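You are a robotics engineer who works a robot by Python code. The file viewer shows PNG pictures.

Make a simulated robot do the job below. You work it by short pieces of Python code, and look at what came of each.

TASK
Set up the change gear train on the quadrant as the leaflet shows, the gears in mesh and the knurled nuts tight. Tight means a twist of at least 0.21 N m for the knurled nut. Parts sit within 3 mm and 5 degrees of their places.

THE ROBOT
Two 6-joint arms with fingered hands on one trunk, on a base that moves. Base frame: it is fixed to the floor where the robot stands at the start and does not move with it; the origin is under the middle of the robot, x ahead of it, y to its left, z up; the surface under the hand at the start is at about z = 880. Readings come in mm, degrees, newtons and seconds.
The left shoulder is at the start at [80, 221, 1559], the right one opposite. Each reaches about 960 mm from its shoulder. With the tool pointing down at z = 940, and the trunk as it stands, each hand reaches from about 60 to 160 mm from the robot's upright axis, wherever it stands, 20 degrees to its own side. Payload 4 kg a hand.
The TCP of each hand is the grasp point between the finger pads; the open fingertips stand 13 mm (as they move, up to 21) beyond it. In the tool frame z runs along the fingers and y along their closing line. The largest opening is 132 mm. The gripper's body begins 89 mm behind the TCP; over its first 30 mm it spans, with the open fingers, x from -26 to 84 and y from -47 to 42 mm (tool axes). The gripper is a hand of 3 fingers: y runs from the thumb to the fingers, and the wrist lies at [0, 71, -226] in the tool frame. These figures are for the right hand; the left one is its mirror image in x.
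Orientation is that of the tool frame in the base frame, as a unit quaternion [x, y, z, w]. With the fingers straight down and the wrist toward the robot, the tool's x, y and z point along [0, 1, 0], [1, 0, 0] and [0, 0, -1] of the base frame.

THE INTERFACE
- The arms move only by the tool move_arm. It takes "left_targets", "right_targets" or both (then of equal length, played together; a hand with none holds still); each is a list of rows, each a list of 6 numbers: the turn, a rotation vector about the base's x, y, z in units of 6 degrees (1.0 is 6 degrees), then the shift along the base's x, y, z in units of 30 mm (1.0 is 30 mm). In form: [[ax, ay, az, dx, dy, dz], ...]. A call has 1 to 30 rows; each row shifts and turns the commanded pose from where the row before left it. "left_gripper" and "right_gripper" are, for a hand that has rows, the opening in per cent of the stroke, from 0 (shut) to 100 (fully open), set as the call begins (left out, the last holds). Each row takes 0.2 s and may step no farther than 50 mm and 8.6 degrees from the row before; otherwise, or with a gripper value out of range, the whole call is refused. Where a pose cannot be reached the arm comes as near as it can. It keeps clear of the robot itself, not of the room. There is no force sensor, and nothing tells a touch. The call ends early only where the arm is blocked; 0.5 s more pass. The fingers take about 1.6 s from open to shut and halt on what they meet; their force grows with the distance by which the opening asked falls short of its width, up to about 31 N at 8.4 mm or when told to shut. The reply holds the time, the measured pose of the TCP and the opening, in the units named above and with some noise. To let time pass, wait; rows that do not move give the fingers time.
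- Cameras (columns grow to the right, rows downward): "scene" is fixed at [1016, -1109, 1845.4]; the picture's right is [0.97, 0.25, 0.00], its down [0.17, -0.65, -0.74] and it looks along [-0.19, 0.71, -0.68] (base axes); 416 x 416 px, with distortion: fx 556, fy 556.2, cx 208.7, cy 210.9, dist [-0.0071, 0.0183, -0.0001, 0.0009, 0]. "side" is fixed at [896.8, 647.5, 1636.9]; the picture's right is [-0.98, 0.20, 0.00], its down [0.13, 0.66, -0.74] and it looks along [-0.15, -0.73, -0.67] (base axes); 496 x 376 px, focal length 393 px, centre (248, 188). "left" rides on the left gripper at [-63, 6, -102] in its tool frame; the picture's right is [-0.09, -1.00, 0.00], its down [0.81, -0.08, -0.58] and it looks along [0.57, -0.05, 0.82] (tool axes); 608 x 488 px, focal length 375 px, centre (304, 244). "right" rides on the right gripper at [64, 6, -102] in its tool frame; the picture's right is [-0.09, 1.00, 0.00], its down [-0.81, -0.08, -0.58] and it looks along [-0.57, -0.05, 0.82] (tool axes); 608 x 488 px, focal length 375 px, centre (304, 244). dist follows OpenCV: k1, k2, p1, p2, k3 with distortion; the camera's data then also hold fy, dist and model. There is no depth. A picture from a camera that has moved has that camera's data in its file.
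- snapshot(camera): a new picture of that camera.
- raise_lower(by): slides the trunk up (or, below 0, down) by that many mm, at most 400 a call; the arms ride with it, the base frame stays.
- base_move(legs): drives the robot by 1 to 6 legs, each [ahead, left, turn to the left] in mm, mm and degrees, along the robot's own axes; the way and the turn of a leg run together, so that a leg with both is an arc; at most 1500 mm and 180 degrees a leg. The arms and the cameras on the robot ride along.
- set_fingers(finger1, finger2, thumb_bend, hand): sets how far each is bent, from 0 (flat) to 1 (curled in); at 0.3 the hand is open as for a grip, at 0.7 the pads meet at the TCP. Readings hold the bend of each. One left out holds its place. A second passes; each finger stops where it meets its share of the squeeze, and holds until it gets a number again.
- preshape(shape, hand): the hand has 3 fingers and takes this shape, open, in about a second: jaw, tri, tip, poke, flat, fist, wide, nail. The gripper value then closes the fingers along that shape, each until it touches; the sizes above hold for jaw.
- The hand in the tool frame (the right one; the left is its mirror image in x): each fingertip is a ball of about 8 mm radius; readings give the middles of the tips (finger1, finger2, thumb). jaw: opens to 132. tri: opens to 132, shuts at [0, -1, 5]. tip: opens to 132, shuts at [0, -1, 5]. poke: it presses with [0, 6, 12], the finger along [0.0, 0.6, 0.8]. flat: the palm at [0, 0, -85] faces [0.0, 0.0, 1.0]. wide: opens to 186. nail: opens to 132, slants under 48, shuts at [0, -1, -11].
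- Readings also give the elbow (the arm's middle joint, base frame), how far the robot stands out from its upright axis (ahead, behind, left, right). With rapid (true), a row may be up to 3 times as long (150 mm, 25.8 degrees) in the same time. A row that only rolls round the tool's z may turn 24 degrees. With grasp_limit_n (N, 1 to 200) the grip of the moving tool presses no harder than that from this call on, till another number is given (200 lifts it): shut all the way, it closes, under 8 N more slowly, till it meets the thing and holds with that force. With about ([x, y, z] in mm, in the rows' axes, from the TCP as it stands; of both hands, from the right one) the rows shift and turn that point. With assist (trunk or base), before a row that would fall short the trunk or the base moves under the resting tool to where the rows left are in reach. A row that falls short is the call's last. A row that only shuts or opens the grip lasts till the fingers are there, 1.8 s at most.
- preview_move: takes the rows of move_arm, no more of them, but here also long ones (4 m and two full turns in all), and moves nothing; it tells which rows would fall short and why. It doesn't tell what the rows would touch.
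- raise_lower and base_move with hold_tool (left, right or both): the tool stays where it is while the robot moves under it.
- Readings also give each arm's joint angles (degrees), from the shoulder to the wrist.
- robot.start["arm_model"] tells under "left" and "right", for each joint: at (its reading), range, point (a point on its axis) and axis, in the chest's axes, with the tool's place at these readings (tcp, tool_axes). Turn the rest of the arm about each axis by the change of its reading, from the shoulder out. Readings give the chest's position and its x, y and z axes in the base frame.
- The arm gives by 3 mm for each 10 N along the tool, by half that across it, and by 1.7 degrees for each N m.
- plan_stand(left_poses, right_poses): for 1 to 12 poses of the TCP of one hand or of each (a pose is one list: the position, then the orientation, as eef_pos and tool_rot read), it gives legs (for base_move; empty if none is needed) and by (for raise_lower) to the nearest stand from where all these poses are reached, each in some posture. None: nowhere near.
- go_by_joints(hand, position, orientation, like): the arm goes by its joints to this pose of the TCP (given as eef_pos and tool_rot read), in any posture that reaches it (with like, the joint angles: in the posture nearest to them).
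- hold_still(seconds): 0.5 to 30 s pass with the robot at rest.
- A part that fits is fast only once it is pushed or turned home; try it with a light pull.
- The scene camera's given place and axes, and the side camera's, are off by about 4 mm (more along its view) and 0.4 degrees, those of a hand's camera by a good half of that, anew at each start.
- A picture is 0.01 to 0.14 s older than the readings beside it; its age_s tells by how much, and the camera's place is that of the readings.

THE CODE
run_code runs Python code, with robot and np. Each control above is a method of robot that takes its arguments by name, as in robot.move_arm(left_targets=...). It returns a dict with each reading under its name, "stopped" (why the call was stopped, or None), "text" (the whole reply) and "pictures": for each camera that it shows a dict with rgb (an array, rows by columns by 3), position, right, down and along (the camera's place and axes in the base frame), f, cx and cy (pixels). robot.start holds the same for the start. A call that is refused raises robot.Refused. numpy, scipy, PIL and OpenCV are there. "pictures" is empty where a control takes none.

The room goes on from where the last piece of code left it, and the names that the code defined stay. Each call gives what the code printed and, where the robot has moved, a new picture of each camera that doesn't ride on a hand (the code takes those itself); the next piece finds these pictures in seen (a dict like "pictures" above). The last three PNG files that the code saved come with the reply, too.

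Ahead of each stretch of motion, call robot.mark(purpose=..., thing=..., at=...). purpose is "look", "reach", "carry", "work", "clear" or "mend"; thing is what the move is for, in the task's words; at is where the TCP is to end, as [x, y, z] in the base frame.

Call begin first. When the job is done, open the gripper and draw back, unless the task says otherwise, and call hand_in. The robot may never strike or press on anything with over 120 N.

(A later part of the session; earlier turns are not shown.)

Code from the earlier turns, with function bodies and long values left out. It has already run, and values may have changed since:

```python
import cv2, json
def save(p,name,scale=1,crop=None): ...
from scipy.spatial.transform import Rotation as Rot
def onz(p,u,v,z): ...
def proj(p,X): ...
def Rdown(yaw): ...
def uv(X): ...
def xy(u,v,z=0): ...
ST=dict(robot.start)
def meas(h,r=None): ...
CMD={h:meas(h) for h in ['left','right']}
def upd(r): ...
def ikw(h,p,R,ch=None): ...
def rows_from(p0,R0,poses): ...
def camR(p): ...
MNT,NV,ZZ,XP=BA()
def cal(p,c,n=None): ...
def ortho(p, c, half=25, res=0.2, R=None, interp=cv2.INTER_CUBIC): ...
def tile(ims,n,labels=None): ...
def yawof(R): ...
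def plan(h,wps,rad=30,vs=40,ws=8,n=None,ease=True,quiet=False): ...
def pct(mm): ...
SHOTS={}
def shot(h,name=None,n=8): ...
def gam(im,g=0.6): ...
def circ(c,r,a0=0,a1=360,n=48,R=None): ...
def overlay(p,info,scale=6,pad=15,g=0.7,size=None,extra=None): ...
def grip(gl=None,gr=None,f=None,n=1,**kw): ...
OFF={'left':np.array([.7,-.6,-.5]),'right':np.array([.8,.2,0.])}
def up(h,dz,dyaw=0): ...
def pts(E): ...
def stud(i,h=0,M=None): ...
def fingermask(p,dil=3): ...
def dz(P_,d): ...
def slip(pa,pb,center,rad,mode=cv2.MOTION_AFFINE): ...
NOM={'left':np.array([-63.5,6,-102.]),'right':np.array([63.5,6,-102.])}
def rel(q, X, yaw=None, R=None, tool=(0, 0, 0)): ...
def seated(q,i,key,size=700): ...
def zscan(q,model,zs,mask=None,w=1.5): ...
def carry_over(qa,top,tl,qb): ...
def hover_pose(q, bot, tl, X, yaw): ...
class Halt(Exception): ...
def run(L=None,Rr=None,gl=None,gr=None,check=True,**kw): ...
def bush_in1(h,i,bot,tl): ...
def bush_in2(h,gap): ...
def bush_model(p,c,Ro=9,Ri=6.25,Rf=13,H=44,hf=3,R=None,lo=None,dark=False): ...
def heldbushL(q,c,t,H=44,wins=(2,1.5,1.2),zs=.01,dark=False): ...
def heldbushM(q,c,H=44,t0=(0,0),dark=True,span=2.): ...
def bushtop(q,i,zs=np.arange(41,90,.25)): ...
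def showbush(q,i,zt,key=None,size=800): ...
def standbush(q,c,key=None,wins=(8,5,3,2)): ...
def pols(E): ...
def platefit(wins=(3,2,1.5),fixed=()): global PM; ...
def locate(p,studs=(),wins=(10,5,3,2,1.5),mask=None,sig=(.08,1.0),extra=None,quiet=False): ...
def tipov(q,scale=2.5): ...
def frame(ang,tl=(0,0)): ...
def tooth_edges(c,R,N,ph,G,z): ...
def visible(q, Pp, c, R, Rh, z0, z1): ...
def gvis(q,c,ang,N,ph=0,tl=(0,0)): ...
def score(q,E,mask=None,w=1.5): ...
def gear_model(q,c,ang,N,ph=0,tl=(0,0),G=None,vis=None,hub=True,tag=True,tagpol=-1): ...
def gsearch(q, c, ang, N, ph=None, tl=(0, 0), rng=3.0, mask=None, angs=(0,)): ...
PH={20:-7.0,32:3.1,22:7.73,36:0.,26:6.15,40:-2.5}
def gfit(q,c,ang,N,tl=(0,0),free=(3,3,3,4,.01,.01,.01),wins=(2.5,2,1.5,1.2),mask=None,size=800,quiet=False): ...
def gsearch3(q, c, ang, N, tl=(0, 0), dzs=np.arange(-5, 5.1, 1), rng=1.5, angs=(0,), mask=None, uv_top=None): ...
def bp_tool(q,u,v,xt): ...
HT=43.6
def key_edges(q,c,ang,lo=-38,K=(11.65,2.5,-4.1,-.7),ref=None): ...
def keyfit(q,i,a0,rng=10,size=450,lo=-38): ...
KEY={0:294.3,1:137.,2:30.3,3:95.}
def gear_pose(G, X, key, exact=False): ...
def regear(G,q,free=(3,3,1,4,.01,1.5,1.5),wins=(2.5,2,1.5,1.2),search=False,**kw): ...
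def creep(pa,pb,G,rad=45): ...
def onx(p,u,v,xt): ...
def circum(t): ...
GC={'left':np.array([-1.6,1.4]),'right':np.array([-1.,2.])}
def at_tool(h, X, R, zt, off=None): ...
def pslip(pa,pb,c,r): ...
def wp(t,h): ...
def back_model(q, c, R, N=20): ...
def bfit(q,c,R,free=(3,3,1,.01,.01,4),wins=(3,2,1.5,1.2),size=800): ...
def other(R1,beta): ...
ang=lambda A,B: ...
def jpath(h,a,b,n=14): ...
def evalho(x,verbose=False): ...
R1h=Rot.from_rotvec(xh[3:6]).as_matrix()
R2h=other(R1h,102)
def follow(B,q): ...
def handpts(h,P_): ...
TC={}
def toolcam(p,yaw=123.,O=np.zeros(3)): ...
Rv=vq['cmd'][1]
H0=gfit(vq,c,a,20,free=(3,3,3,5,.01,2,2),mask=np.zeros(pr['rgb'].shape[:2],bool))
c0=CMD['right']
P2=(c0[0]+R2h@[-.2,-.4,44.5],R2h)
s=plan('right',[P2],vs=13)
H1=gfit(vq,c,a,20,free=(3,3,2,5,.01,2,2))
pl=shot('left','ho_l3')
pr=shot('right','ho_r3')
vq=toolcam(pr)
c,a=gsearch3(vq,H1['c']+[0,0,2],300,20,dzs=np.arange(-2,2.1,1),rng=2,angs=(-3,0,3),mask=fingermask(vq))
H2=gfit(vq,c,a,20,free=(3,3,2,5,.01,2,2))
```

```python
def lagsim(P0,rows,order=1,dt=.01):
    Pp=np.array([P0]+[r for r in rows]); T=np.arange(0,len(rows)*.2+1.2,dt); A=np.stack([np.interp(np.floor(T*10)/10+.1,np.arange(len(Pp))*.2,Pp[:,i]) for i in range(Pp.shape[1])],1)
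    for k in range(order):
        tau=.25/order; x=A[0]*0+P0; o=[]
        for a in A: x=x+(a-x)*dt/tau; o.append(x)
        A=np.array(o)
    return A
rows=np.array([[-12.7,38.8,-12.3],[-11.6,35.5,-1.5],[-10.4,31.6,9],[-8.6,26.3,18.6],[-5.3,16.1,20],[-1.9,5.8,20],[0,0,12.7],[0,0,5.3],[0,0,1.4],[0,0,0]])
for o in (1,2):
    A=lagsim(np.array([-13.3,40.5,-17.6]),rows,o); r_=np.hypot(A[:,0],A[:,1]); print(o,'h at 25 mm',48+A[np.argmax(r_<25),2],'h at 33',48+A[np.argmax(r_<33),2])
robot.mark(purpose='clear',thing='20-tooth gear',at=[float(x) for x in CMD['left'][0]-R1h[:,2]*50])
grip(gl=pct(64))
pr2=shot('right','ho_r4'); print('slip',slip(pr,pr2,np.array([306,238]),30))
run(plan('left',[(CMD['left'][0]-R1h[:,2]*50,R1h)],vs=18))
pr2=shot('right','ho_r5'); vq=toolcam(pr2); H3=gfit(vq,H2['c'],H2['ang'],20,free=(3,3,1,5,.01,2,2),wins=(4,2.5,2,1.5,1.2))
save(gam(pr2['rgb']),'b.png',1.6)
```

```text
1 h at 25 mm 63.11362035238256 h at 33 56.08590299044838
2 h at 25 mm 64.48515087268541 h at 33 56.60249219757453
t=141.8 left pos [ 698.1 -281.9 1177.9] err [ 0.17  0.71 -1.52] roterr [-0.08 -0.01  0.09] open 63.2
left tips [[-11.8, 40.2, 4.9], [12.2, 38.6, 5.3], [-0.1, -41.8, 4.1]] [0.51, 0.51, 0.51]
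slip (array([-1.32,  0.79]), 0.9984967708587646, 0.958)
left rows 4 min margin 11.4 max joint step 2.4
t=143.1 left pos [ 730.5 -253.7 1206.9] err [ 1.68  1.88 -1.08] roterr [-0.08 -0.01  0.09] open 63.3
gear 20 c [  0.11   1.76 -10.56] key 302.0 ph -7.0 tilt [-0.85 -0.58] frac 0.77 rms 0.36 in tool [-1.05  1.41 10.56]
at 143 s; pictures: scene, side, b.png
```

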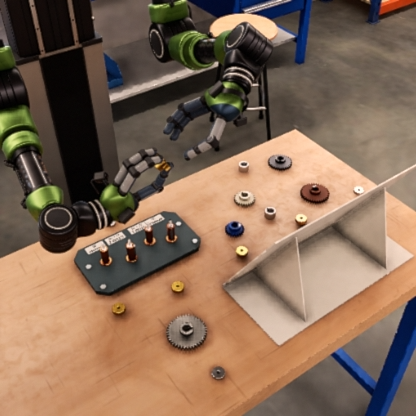

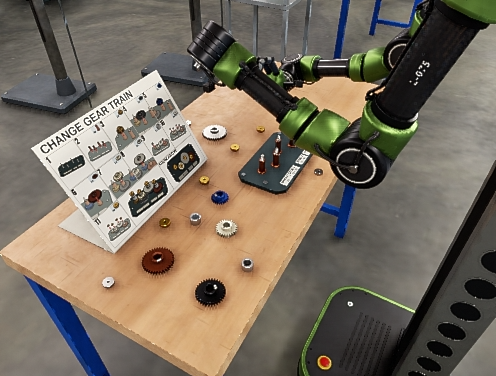

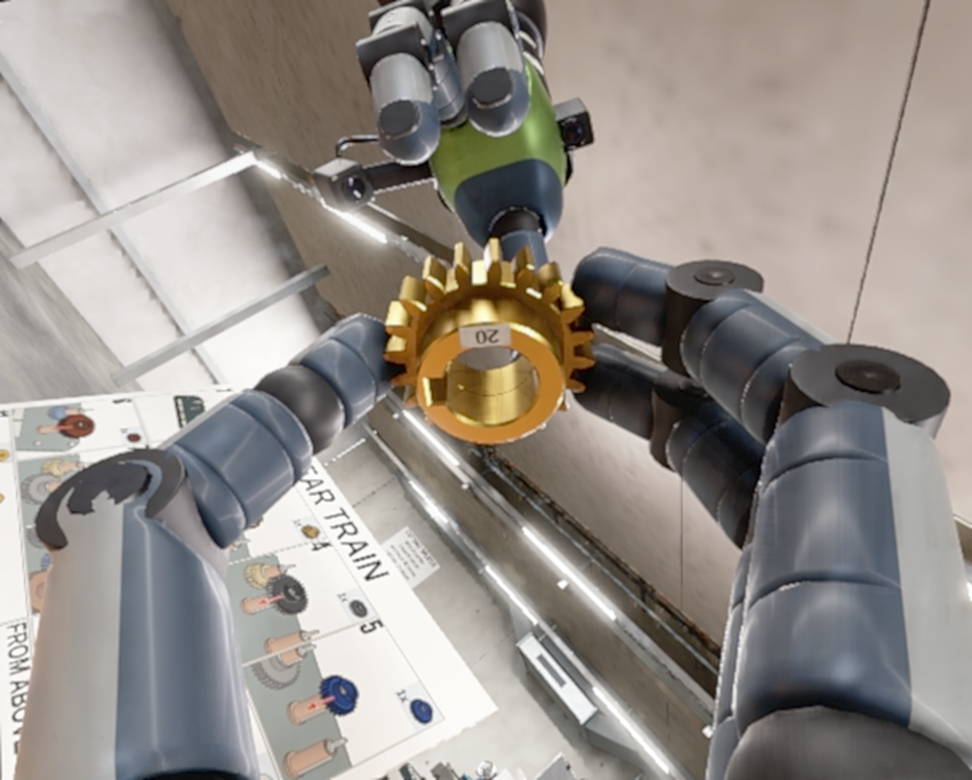

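```python
print({k:np.round(v,1) for k,v in XP.items()})
OFF['right']=np.array([1.5,.3,-.5])
hovR=gear_pose(H3,stud(0,74),KEY[0]); print(hovR[0],yawof(hovR[1]))
sR=plan('right',[dz(hovR,55),hovR],rad=35,vs=26,ws=6)
g32=np.array([883.2,152.1,880.])
PLh=at_tool('left',g32,Rdown(268),75)
sL=plan('left',[dz(PLh,70),PLh],rad=50,vs=38,ws=7.5)
n=max(len(sL),len(sR)); sLp=sL+[sL[-1]]*(n-len(sL)); sRp=sR+[sR[-1]]*(n-len(sR))
print('tcp dist',[round(np.linalg.norm(a[0]-b[0])) for a,b in zip(sLp,sRp)]); print('min z right',[round(handpts('right',x)[:,2].min()) for x in sRp])
print('left max v',max(max(uv(x)[1] for x in handpts('left',P_)) for P_ in sLp),[np.round(ikw('left',*x)[0]) for x in sLp[::5]])
print(robot.preview_move(left_targets=rows_from(*CMD['left'],sLp),right_targets=rows_from(*CMD['right'],sRp))['text'])
```

```text
{'L0FL': array([ 646.8, -159.1,  894.2]), 'L0NL': array([ 629.6, -145. ,  894.2]), 'L1FL': array([ 615.8, -195.9,  894.2]), 'L1FR': array([ 586.2, -231.5,  894.2]), 'L1NL': array([ 599.4, -182. ,  894.2]), 'L1NR': array([ 569.3, -217.3,  894.2]), 'L2FL': array([ 576.3, -243.4,  894.2]), 'L2FR': array([ 546.5, -279.3,  894.2]), 'L2NL': array([ 559.3, -229.3,  894.2]), 'L2NR': array([ 529.4, -265.1,  894.2]), 'L3FL': array([ 542.4, -283.6,  894.2]), 'L3FR': array([ 512.4, -319.4,  894.2]), 'L3NL': array([ 525.5, -269.7,  894.2]), 'L3NR': array([ 495.6, -305. ,  894.2]), 'bolt1': array([ 741.2, -215.9,  896.7]), 'bolt2': array([ 686.3, -169.8,  896.7]), 'bolt3': array([ 529.5, -356. ,  896.7]), 'bolt4': array([ 584.5, -402.1,  896.7]), 'bushA_top': array([917.5, 251.6, 924.1]), 'bushB_top': array([1017.5,  169.4,  924.1]), 'bushC_top': array([733.4, -78.3, 924.1]), 'bushD_top': array([636.7, -69.5, 924.1]), 'g20': array([700.1,  -0.9, 900. ]), 'g22': array([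 821.3, -143. ,  900. ]), 'g26': array([821.1, -25.4, 900. ]), 'g32': array([884.4, 152.3, 900. ]), 'g36': array([995.3,  44. , 900. ]), 'g40': array([ 794.1, -463.2,  900. ]), 'n1': array([974.6, -71.8, 894.9]), 'n2': array([ 856.3, -218.7,  894.9]), 'n3': array([ 742.4, -358.9,  894.9]), 'n4': array([ 638. , -446.3,  894.9]), 's0top': array([ 684.8, -220.6,  957.1]), 's1top': array([ 636.6, -243.2,  957.1]), 's2top': array([ 614.2, -304.8,  957.1]), 's3top': array([ 562.2, -327.6,  957.1]), 'sp1': array([791.8, 100.9, 900. ]), 'sp2': array([895.9, -68.7, 900. ]), 'w1': array([1107.8,   84.1,  887.2]), 'w2': array([ 879.9, -539. ,  887.2]), 'w3': array([ 438.2, -286.6,  887.2]), 'w4': array([ 515.8, -197.4,  887.2])}
[ 682.52 -223.13  979.63] 115.9766695416795
right rows 27 min margin 18.2 max joint step 5.8
left rows 23 min margin 6.7 max joint step 7.3
tcp dist [64, 80, 97, 116, 135, 154, 174, 194, 214, 235, 255, 275, 296, 316, 336, 357, 377, 398, 419, 437, 440, 439, 435, 430, 429, 428, 428]
min z right [1067, 1068, 1064, 1059, 1053, 1048, 1044, 1042, 1040, 1038, 1038, 1039, 1040, 1041, 1044, 1047, 1050, 1053, 1052, 1045, 1037, 1027, 1015, 995, 978, 969, 966]
left max v 807.0885914651175 [array([  -2.,    8.,    0.,  108.,   44.,  -70., -158.]), array([   4.,   -5.,    0.,  122.,   16.,  -75., -132.]), array([   9.,   -9.,    0.,  125.,   -9.,  -87., -111.]), array([  14.,   -6.,    0.,  117.,  -29., -102.,  -96.]), array([  22.,    1.,    0.,   93.,  -39., -104.,  -79.]), array([  22.,    1.,    0.,   90.,  -39., -102.,  -77.])]
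every row is in reach
left fingertips at the last pose, as now bent (base frame): [[871.0, 114.0, 950.0], [895.0, 114.0, 950.0], [886.0, 194.0, 951.0]]
right fingertips at the last pose, as now bent (base frame): [[663.0, -204.0, 974.0], [685.0, -195.0, 974.0], [697.0, -247.0, 974.0]]
at 143 s; pictures: scene, side
```

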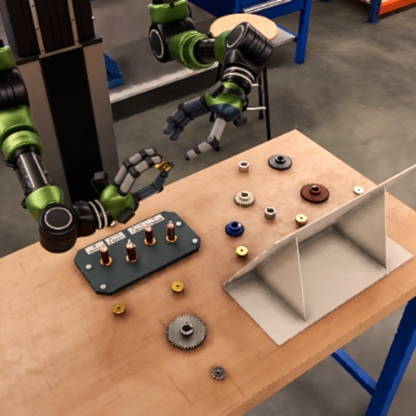

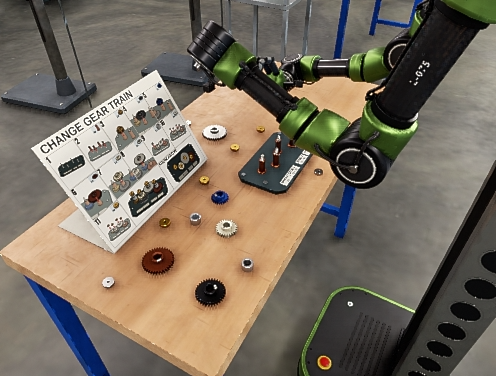

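```python
robot.mark(purpose='carry',thing='20-tooth gear',at=[float(x) for x in hovR[0]])
run(sLp,sRp)
p=shot('right','20_r1'); q=locate(p); H4=regear(H3,q,search=True)
print('off',H4['c']-stud(0,74))
pl=shot('left','h32')
save(H4['im'],'c.png'); save(gam(p['rgb']),'b.png',1.6); save(gam(pl['rgb']),'a.png',1.6)
```

```text
t=149.5 left pos [884.9 154.2 955.8] err [ 1.85  0.26 -1.  ] roterr [0.   0.   0.05] open 63.7
t=149.5 right pos [ 686.1 -222.1  979. ] err [ 3.58  1.03 -0.63] roterr [0.24 0.15 0.04] open 35.7
locate [ 0.05  0.01 -0.02 -0.12  0.49 -0.91] inliers 70 of 72 rms 0.17 sd [0.27 0.3  0.14] tcp-cmd [ 4.15  1.35 -0.43]
gear 20 c [ 684.08 -220.24  969.65] key -61.8 ph -7.0 tilt [-0.33  0.34] frac 0.81 rms 0.3 in tool [1.66 2.35 9.59]
off [-0.18  0.69  1.05]
at 150 s; pictures: scene, side, c.png, b.png, a.png
```

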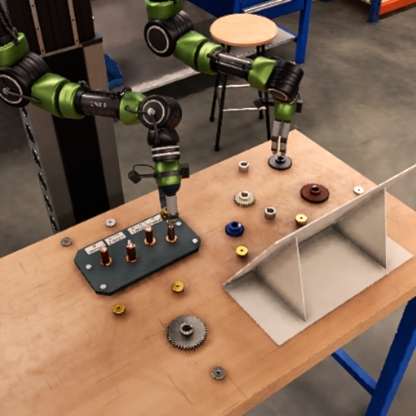

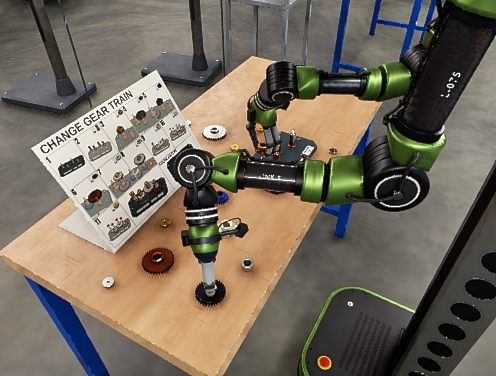

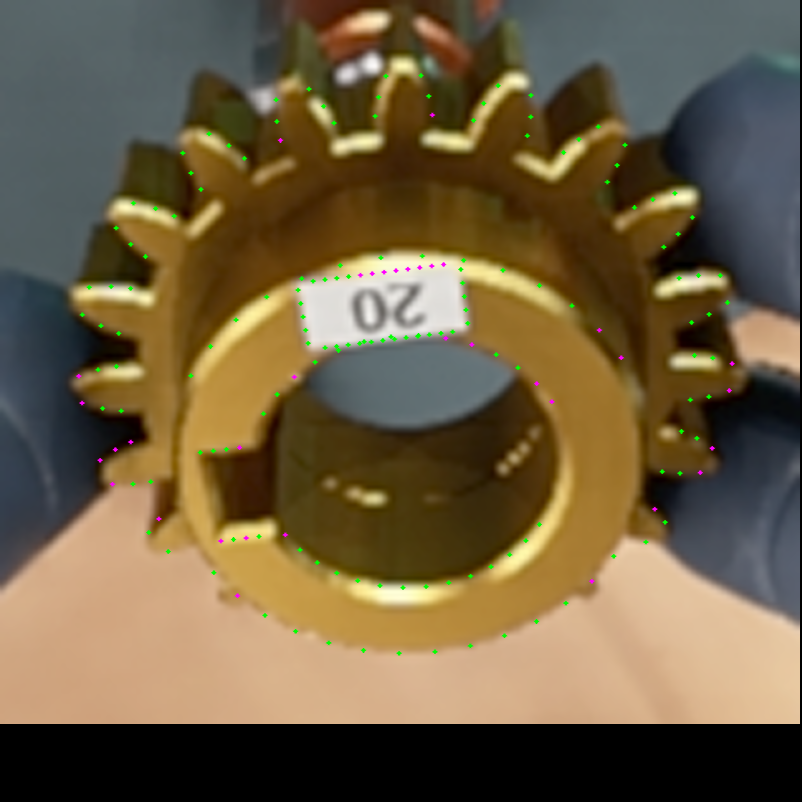

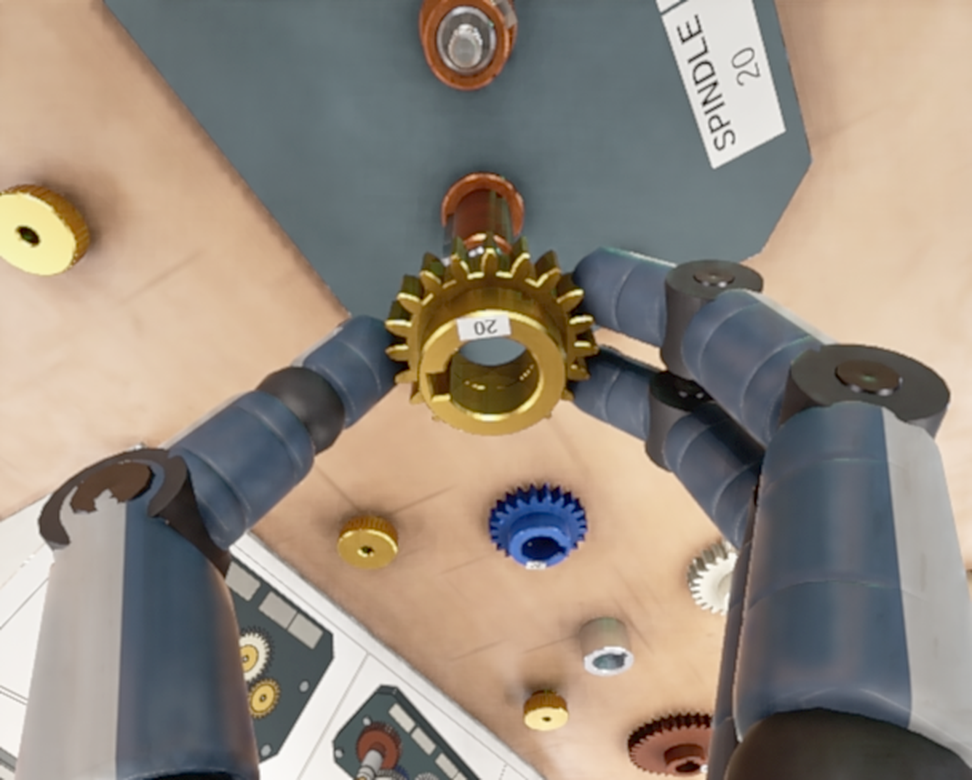

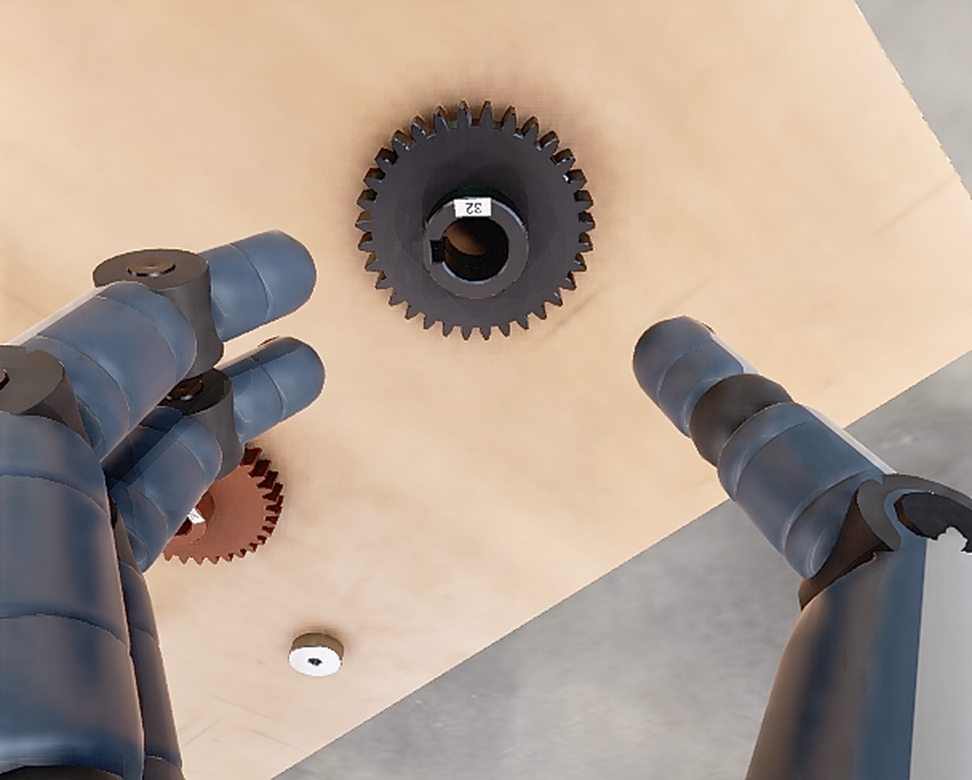

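```python
def zchk(h,lim=2.3):
    e=meas(h)[0][2]-CMD[h][0][2]
    if e>lim: print('CAUGHT? z give',e)
    return e
T=gear_pose(H4,stud(0,47.5),KEY[0],exact=True)
run(None,plan('right',[T],vs=9,ws=3))
p=shot('right','20_r2'); q=locate(p); H5=regear(H4,q,search=True); print('off',H5['c']-stud(0,47.5))
save(H5['im'],'c.png'); save(gam(p['rgb']),'b.png',1.6)
```

```text
right rows 6 min margin 41.7 max joint step 1.6
t=151.1 right pos [ 684.5 -223.6  950.8] err [ 1.94  0.41 -1.29] roterr [0.11 0.1  0.2 ] open 35.7
locate [ 0.04 -0.01 -0.03 -0.42 -0.43 -0.4 ] inliers 73 of 74 rms 0.15 sd [0.22 0.27 0.12] tcp-cmd [3.21 1.12 0.02]
gear 20 c [ 683.32 -221.    942.48] key -64.4 ph -7.0 tilt [ 0.27 -0.04] frac 0.79 rms 0.31 in tool [1.6  2.49 9.66]
off [-0.94 -0.08  0.38]
at 151 s; pictures: scene, side, c.png, b.png
```

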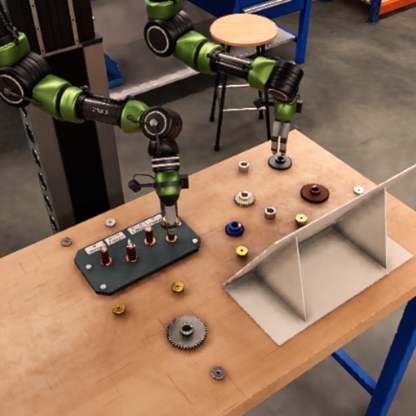

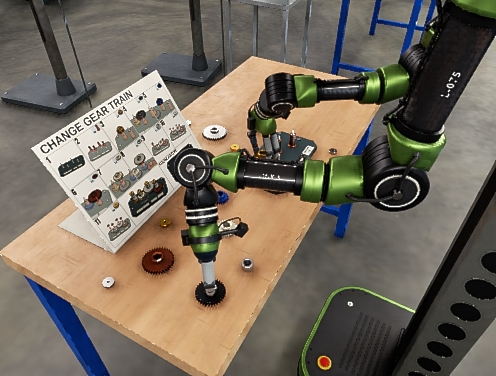

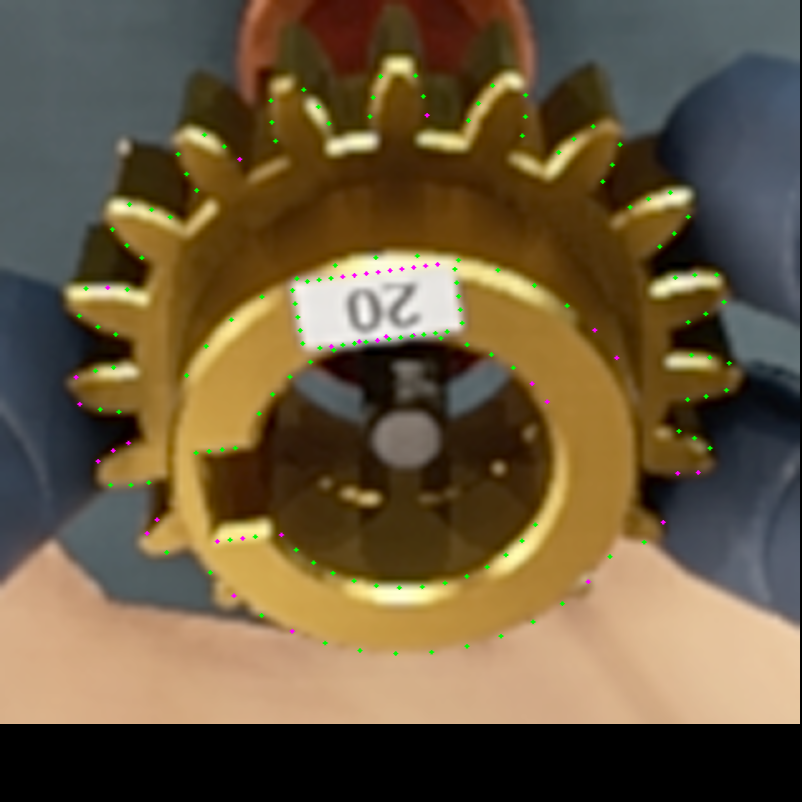

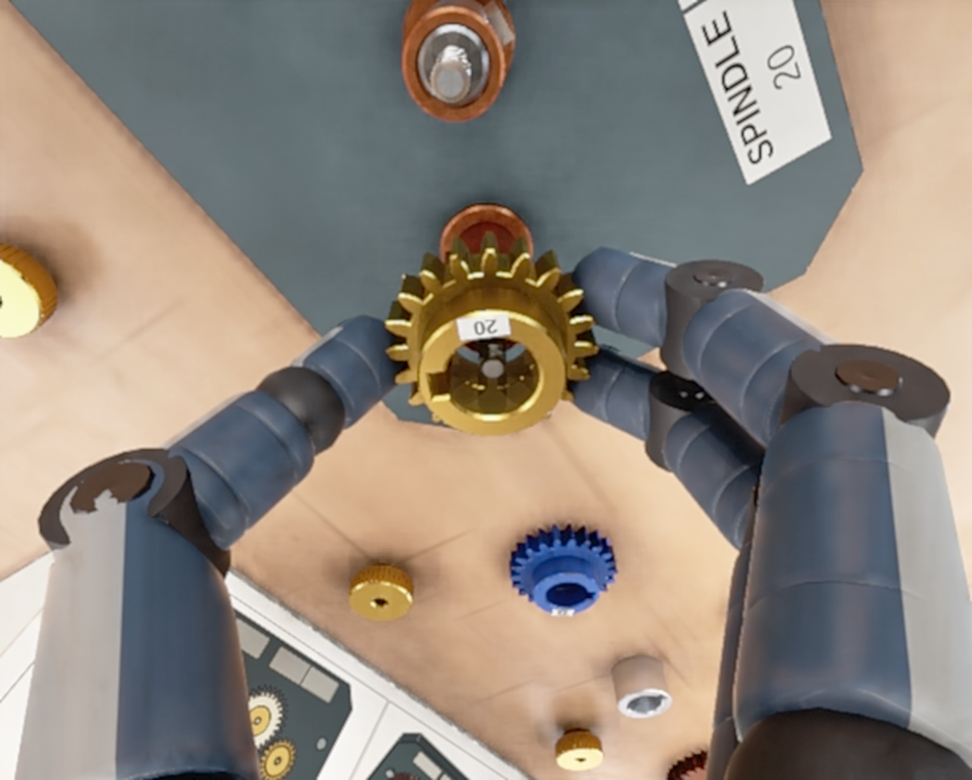

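```python
print('tip proj',proj(q,stud(0,62.3)),'seen',np.array([492,368])/1.6-.2)
ims=[]
for nm in ('20_h2','20_b3','20_r1'):
    qq=locate(SHOTS[nm],quiet=True); u0=proj(qq,circ(stud(0,HT),9,n=24)[0]); E=key_edges(qq,stud(0,HT),295)
    ims.append(overlay(qq,dict(u=u0,inl=np.ones(len(u0),bool)),size=500,pad=18,extra=proj(qq,pts(E))))
ks=[]
for nm in ('20_up','20_b3','20_r2'):
    qq=locate(SHOTS[nm],quiet=True); k,im=keyfit(qq,1,137,rng=14,size=500); ims.append(im); ks.append(k)
save(tile(ims,3),'a.png')
```

```text
tip proj [306.77 230.05] seen [307.3 229.8]
key 1 124.5 121.9 score 15.6 12.1 frac 0.72
key 1 132.0 132.5 score 16.5 11.3 frac 0.59
key 1 130.0 130.0 score 5.7 3.2 frac 0.44
at 151 s; pictures: a.png
```

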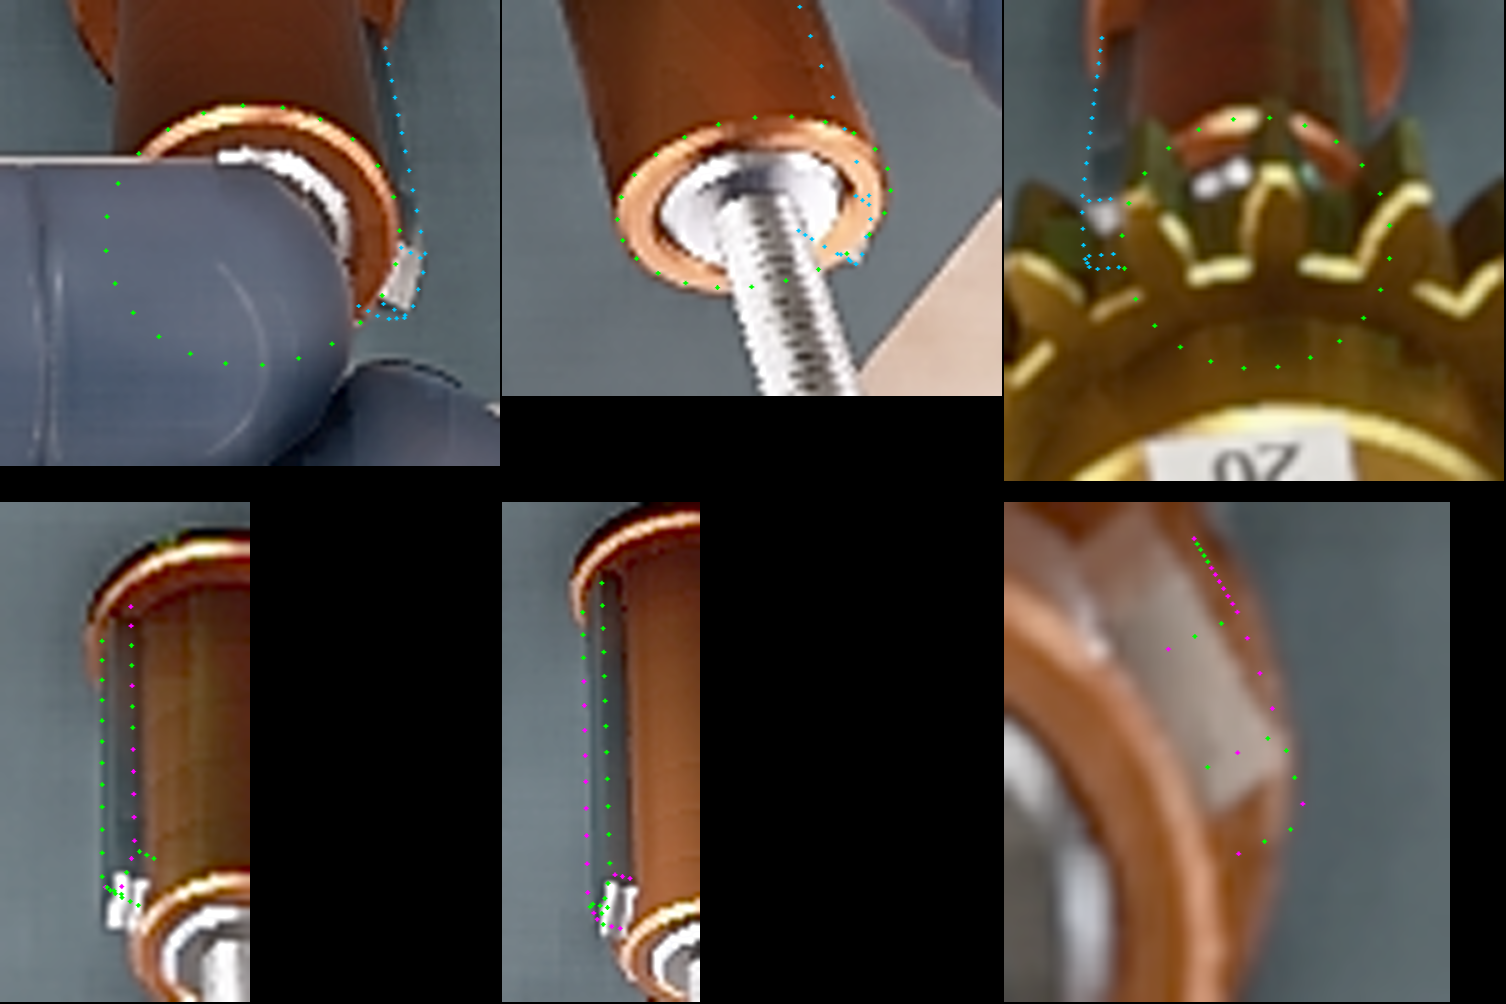

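```python
T=gear_pose(H5,stud(0,47.5),296,exact=True)
run(None,[dz(T,-1),dz(T,-3.5),dz(T,-6.5),dz(T,-10),dz(T,-12)]); zchk('right')
p=shot('right','20_r3'); q=locate(p); H6=regear(H5,q,search=True); print('off',H6['c']-stud(0,35.5))
save(H6['im'],'c.png')
```

```text
t=152.5 right pos [ 686.4 -223.6  938.9] err [ 2.88  0.28 -0.82] roterr [ 0.39  0.06 -0.16] open 35.7
locate [ 0.03 -0.04  0.01  0.59 -0.23 -0.84] inliers 75 of 75 rms 0.13 sd [0.2  0.24 0.1 ] tcp-cmd [ 3.07  1.19 -0.3 ]
gear 20 c [ 684.48 -220.66  929.88] key -64.4 ph -7.0 tilt [ 0.38 -0.12] frac 0.81 rms 0.34 in tool [1.19 2.53 9.58]
off [ 0.22  0.26 -0.23]
at 152 s; pictures: scene, side, c.png
```

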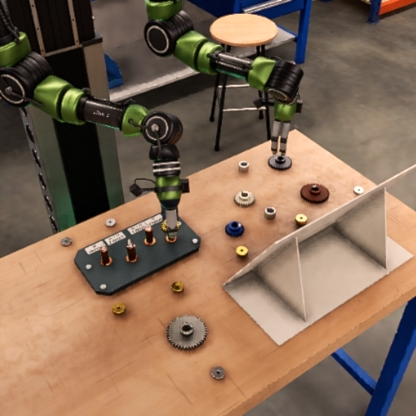

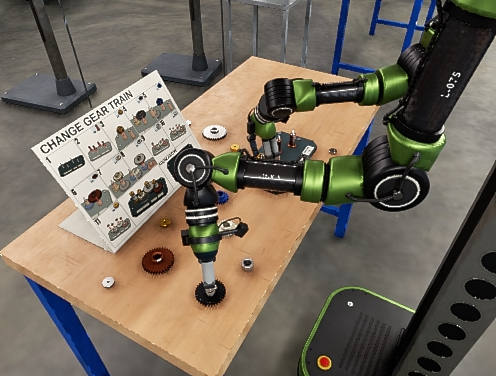

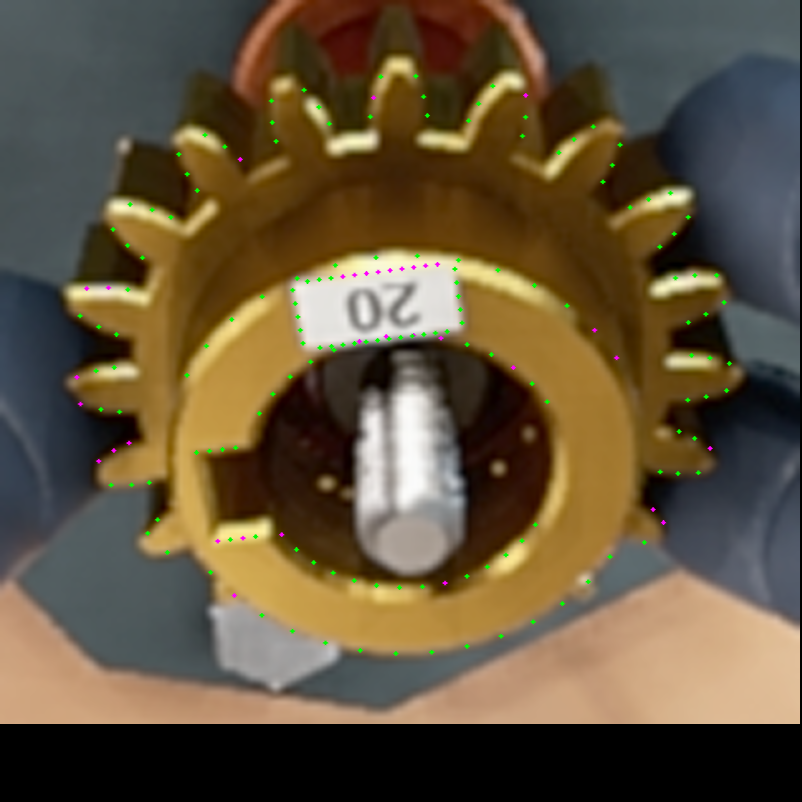

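```python
d=H6['c'][2]-900.0; T=(CMD['right'][0]+[-.2,-.2,-d],CMD['right'][1])
run(None,plan('right',[T],vs=9)); e=zchk('right')
p=shot('right','20_r4'); q=locate(p); H7=regear(H6,q,search=True); print('h',H7['c']-stud(0,0))
if e<2.3 and H7['c'][2]<902:
    robot.mark(purpose='clear',thing='20-tooth gear',at=[float(x) for x in CMD['right'][0]+[0,0,75]])
    grip(gr=pct(52))
    p=shot('right','20_r5'); q=locate(p); c,a=gsearch3(q,np.r_[stud(0)[:2],896.6],296,20,dzs=np.arange(-1,4.1,1),rng=1,angs=(-3,0,3),mask=fingermask(q)); H8=gfit(q,c,a,20,free=(1,1,2,4,.01,1,1)); print('h',H8['c']-stud(0,0))
    save(H8['im'],'c.png')
save(gam(p['rgb']),'b.png',1.6)
```

```text
right rows 6 min margin 46.2 max joint step 1.8
t=154.0 right pos [ 685.7 -222.9  909.6] err [ 2.38  1.18 -0.24] roterr [ 0.39  0.06 -0.16] open 35.5
locate [-0.04 -0.03  0.03 -0.46 -0.98  0.44] inliers 74 of 75 rms 0.16 sd [0.16 0.2  0.08] tcp-cmd [2.92 1.23 0.67]
gear 20 c [ 683.73 -220.78  901.51] key -64.4 ph -7.0 tilt [0.34 0.14] frac 0.73 rms 0.31 in tool [1.55 2.74 9.04]
h [-0.53  0.15  6.91]
t=155.2 right pos [ 686. -223.  910.] err [2.68 1.08 0.16] roterr [ 0.39  0.06 -0.16] open 51.9
right tips [[12.0, 34.1, 5.1], [-13.0, 34.4, 5.4], [-0.1, -35.5, 4.6]] [0.54, 0.54, 0.54]
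locate [-0.03 -0.03  0.04 -0.46 -1.02  0.13] inliers 73 of 76 rms 0.15 sd [0.16 0.2  0.08] tcp-cmd [3.22 1.09 0.75]
gear 20 c [ 683.8  -220.87  898.57] key 295.1 ph -7.0 tilt [0.04 0.16] frac 0.77 rms 0.29 in tool [ 1.75  2.82 12.06]
h [-0.46  0.06  3.96]
at 155 s; pictures: scene, side, c.png, b.png
```

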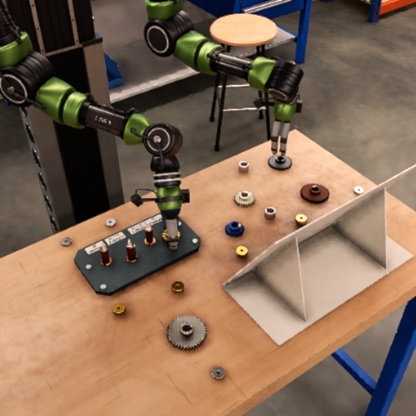

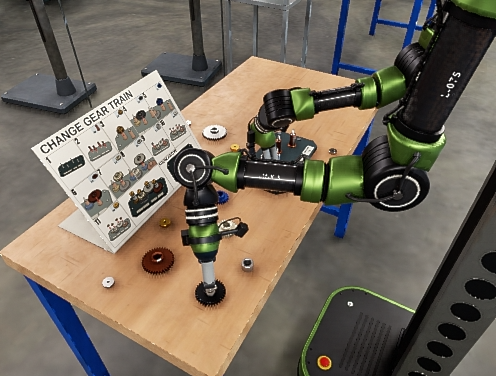

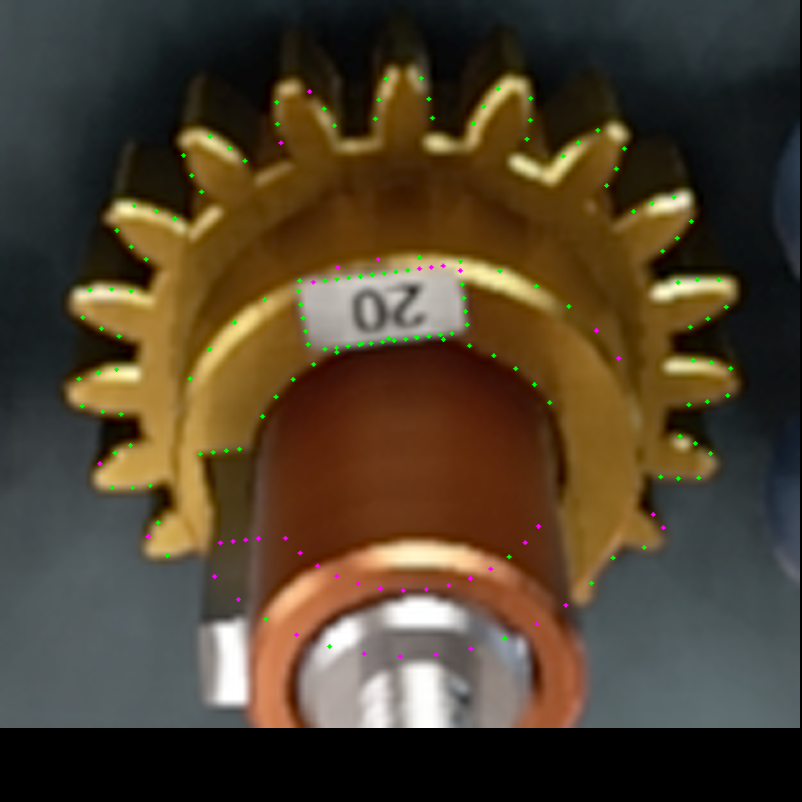

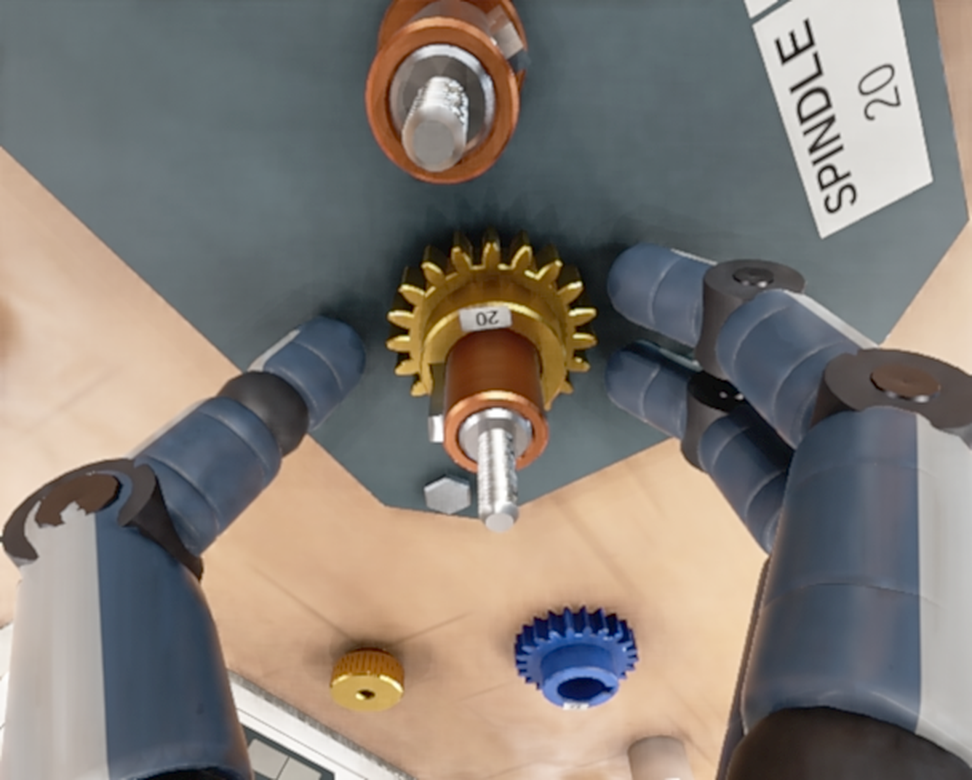

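```python
ims=[]
for nm in ('20_r5','20_r3','20_r2'):
    qq=locate(SHOTS[nm],quiet=True); im=gam(ortho(qq,stud(1,HT-2.4),16,.064))
    for a in range(120,171,5):
        e=np.array([np.cos(np.radians(a)),-np.sin(np.radians(a))]); cv2.line(im,tuple((250+e*13/.064).astype(int)),tuple((250+e*(15 if a%10==0 else 14)/.064).astype(int)),(0,255,0) if a!=140 else (255,0,0),1)
    ims.append(im)
save(tile(ims,3),'a.png')
qg=cal(SHOTS['h32'],'left'); qg['cmd']=SHOTS['h32']['cmd']
c0=onz(qg,476/1.6,249/1.6,899)-[0,0,20]
c,a=gsearch3(qg,c0,275.5,32,dzs=np.arange(-2,2.1,1),rng=1.5,angs=(-4,-2,0,2,4))
K0=gfit(qg,c,a,32,free=(3,3,3,4,.01,.01,.01)); save(K0['im'],'b.png')
```

```text
gear 32 c [882.52 152.15 879.21] key 275.7 ph 3.1 tilt [-0. -0.] frac 0.82 rms 0.25 in tool [-1.09  1.67 75.69]
at 155 s; pictures: a.png, b.png
```

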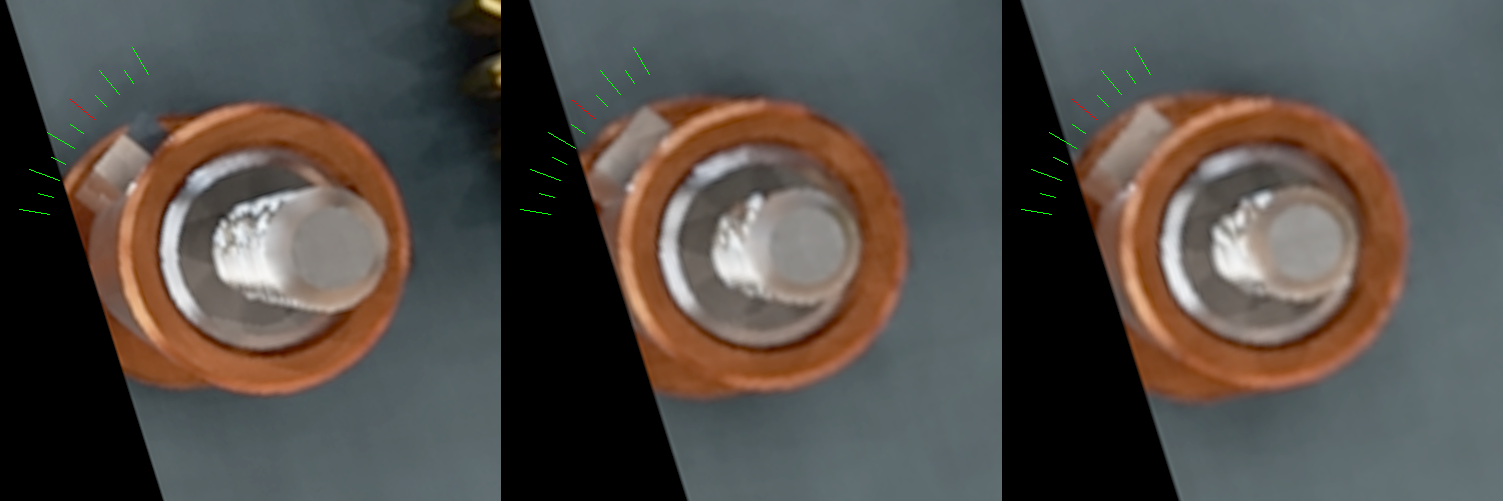

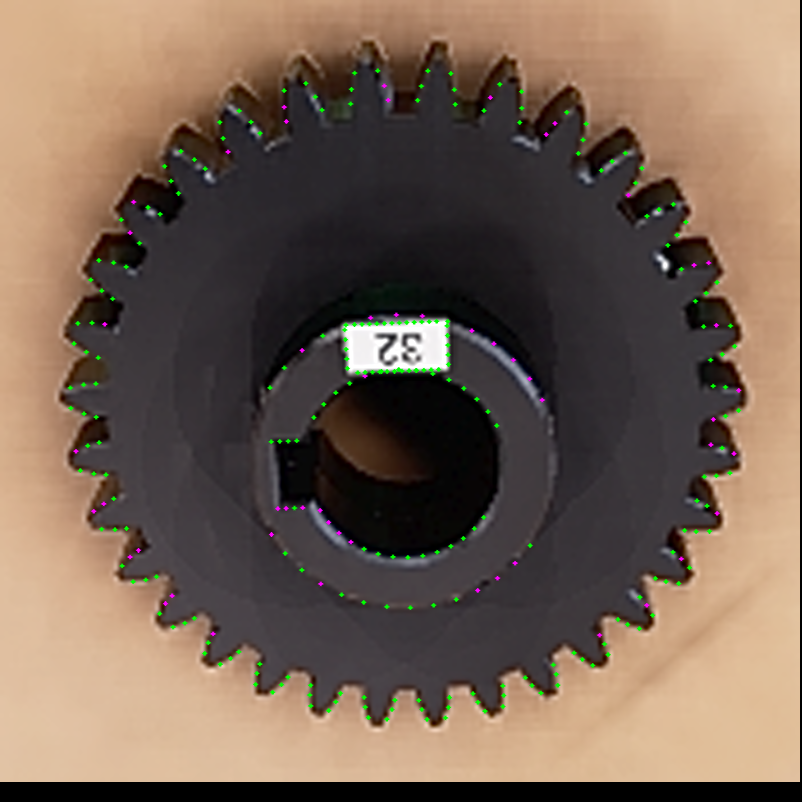

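```python
KEY[1]=140.5; KEY[0]=295.1
def meshkey(i,N,j,Nj,keyj,near):
    d=stud(i)-stud(j); th=np.degrees(np.arctan2(d[1],d[0]))
    gap=(keyj+PH[Nj]+180/Nj-th+180/Nj)%(360/Nj)-180/Nj
    k=th+180-gap*Nj/N-PH[N]; return near+(k-near+180/N)%(360/N)-180/N
print(meshkey(1,32,0,20,295.1,140.5), meshkey(1,32,0,20,230,230))
r=robot.preshape(shape='nail',hand='left'); upd(r)
qg=K0['q']; P1=rel(qg,K0['c'],268,tool=(-1.9,2.2,16))
sL=plan('left',[P1],vs=12,n=11)
park=(xy(-130,620,1010),Rdown(85))
sR=plan('right',[up('right',85),park],rad=25,vs=42,ws=8)
A=lagsim(CMD['right'][0],[x[0] for x in sR]); r_=np.linalg.norm(A[:,:2]-A[0,:2],axis=1); print('right z when 8 mm aside',A[np.argmax(r_>8),2])
robot.mark(purpose='reach',thing='32-tooth gear',at=[float(x) for x in P1[0]])
sL
```

```text
144.26359460804454 229.95109460804454
left rows 11 min margin 13.1 max joint step 1.5
right rows 14 min margin 28.6 max joint step 8.0
right z when 8 mm aside 964.2048515077156
at 156 s; pictures: scene, side
```

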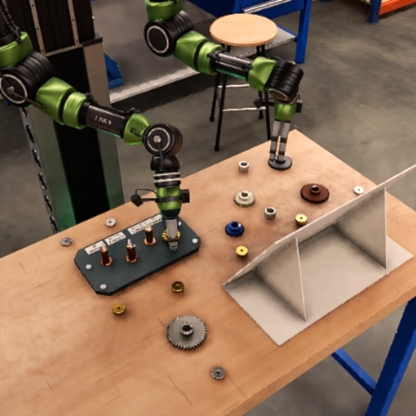

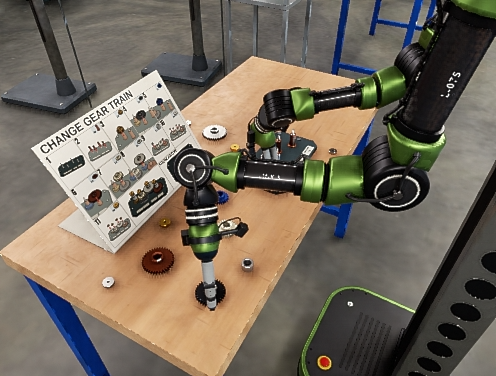

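```python
def lagposes(h,s,order=1):
    P0=CMD[h]; rv=[Rot.from_matrix(x[1]@P0[1].T).as_rotvec() for x in s]
    A=lagsim(np.r_[P0[0],0,0,0],[np.r_[x[0],v] for x,v in zip(s,rv)],order)[::3]
    return [(a[:3]+OFF[h],Rot.from_rotvec(a[3:]).as_matrix()@P0[1]) for a in A]
def clearance(h,s,part=None,skip=(),opening=None):
    # least gap to the studs' threads: fingertips as balls, the held part as a disc (radius, in-tool z of its underside)
    tips=np.array(ST[h+'_fingertips'],float); best={}
    if opening is not None: tips[:2,1]=opening/2+8; tips[2,1]=-opening/2-9
    tips=np.r_[tips,tips+[[0,17,-12],[0,17,-12],[0,-17,-12]]]
    for P_ in lagposes(h,s):
        X=P_[0]+tips@P_[1].T
        for i in range(4):
            t=stud(i,62.3); d=np.maximum(np.linalg.norm(X[:,:2]-t[:2],axis=1)-3,0); g=(np.hypot(d,np.maximum(X[:,2]-t[2],0))-10).min(); best['tips']=min(best.get('tips',999),round(g,1))
            if part:
                c=P_[0]+P_[1]@np.r_[GC[h],part[1]]; r=np.linalg.norm(c[:2]-t[:2])
                if i in skip and r<part[2]: continue
                best['part']=min(best.get('part',999),round(np.hypot(max(r-part[0]-3,0),max(c[2]-t[2],0)),1))
    print(h,'clearance',best); return min(best.values())
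sR=plan('right',[up('right',118),park],rad=28,vs=40,ws=8); assert clearance('right',sR)>8
run(sL,sR,gl=pct(33))
p=shot('left','g32a'); qg=cal(p,'left'); qg['cmd']=p['cmd']
c,a=gsearch3(qg,K0['c'],K0['ang'],32,dzs=np.arange(-2,2.1,1),rng=2.5,angs=(-2,0,2),mask=fingermask(qg))
K1=gfit(qg,c,a,32,free=(3,3,3,4,.01,.01,.01)); print(ST['left_fingertips'])
save(K1['im'],'a.png'); save(gam(p['rgb']),'b.png',1.6)
```

```text
right rows 16 min margin 28.6 max joint step 7.4
right clearance {'tips': np.float64(20.8)}
t=160.4 left pos [884.5 153.5 896.2] err [ 0.63 -0.95 -0.91] roterr [0.   0.   0.05] open 33.1
t=160.4 right pos [ 395.2 -498.7 1007.7] err [ 3.81 -0.59 -2.3 ] roterr [0.23 0.1  0.07] open 52.1
gear 32 c [882.49 153.3  879.11] key 275.5 ph 3.1 tilt [-0. -0.] frac 0.65 rms 0.25 in tool [-1.95  0.95 16.29]
[[-11.9, 24.2, -11.6], [11.9, 24.7, -11.0], [0.5, -25.0, -12.0]]
at 160 s; pictures: scene, side, a.png, b.png
```

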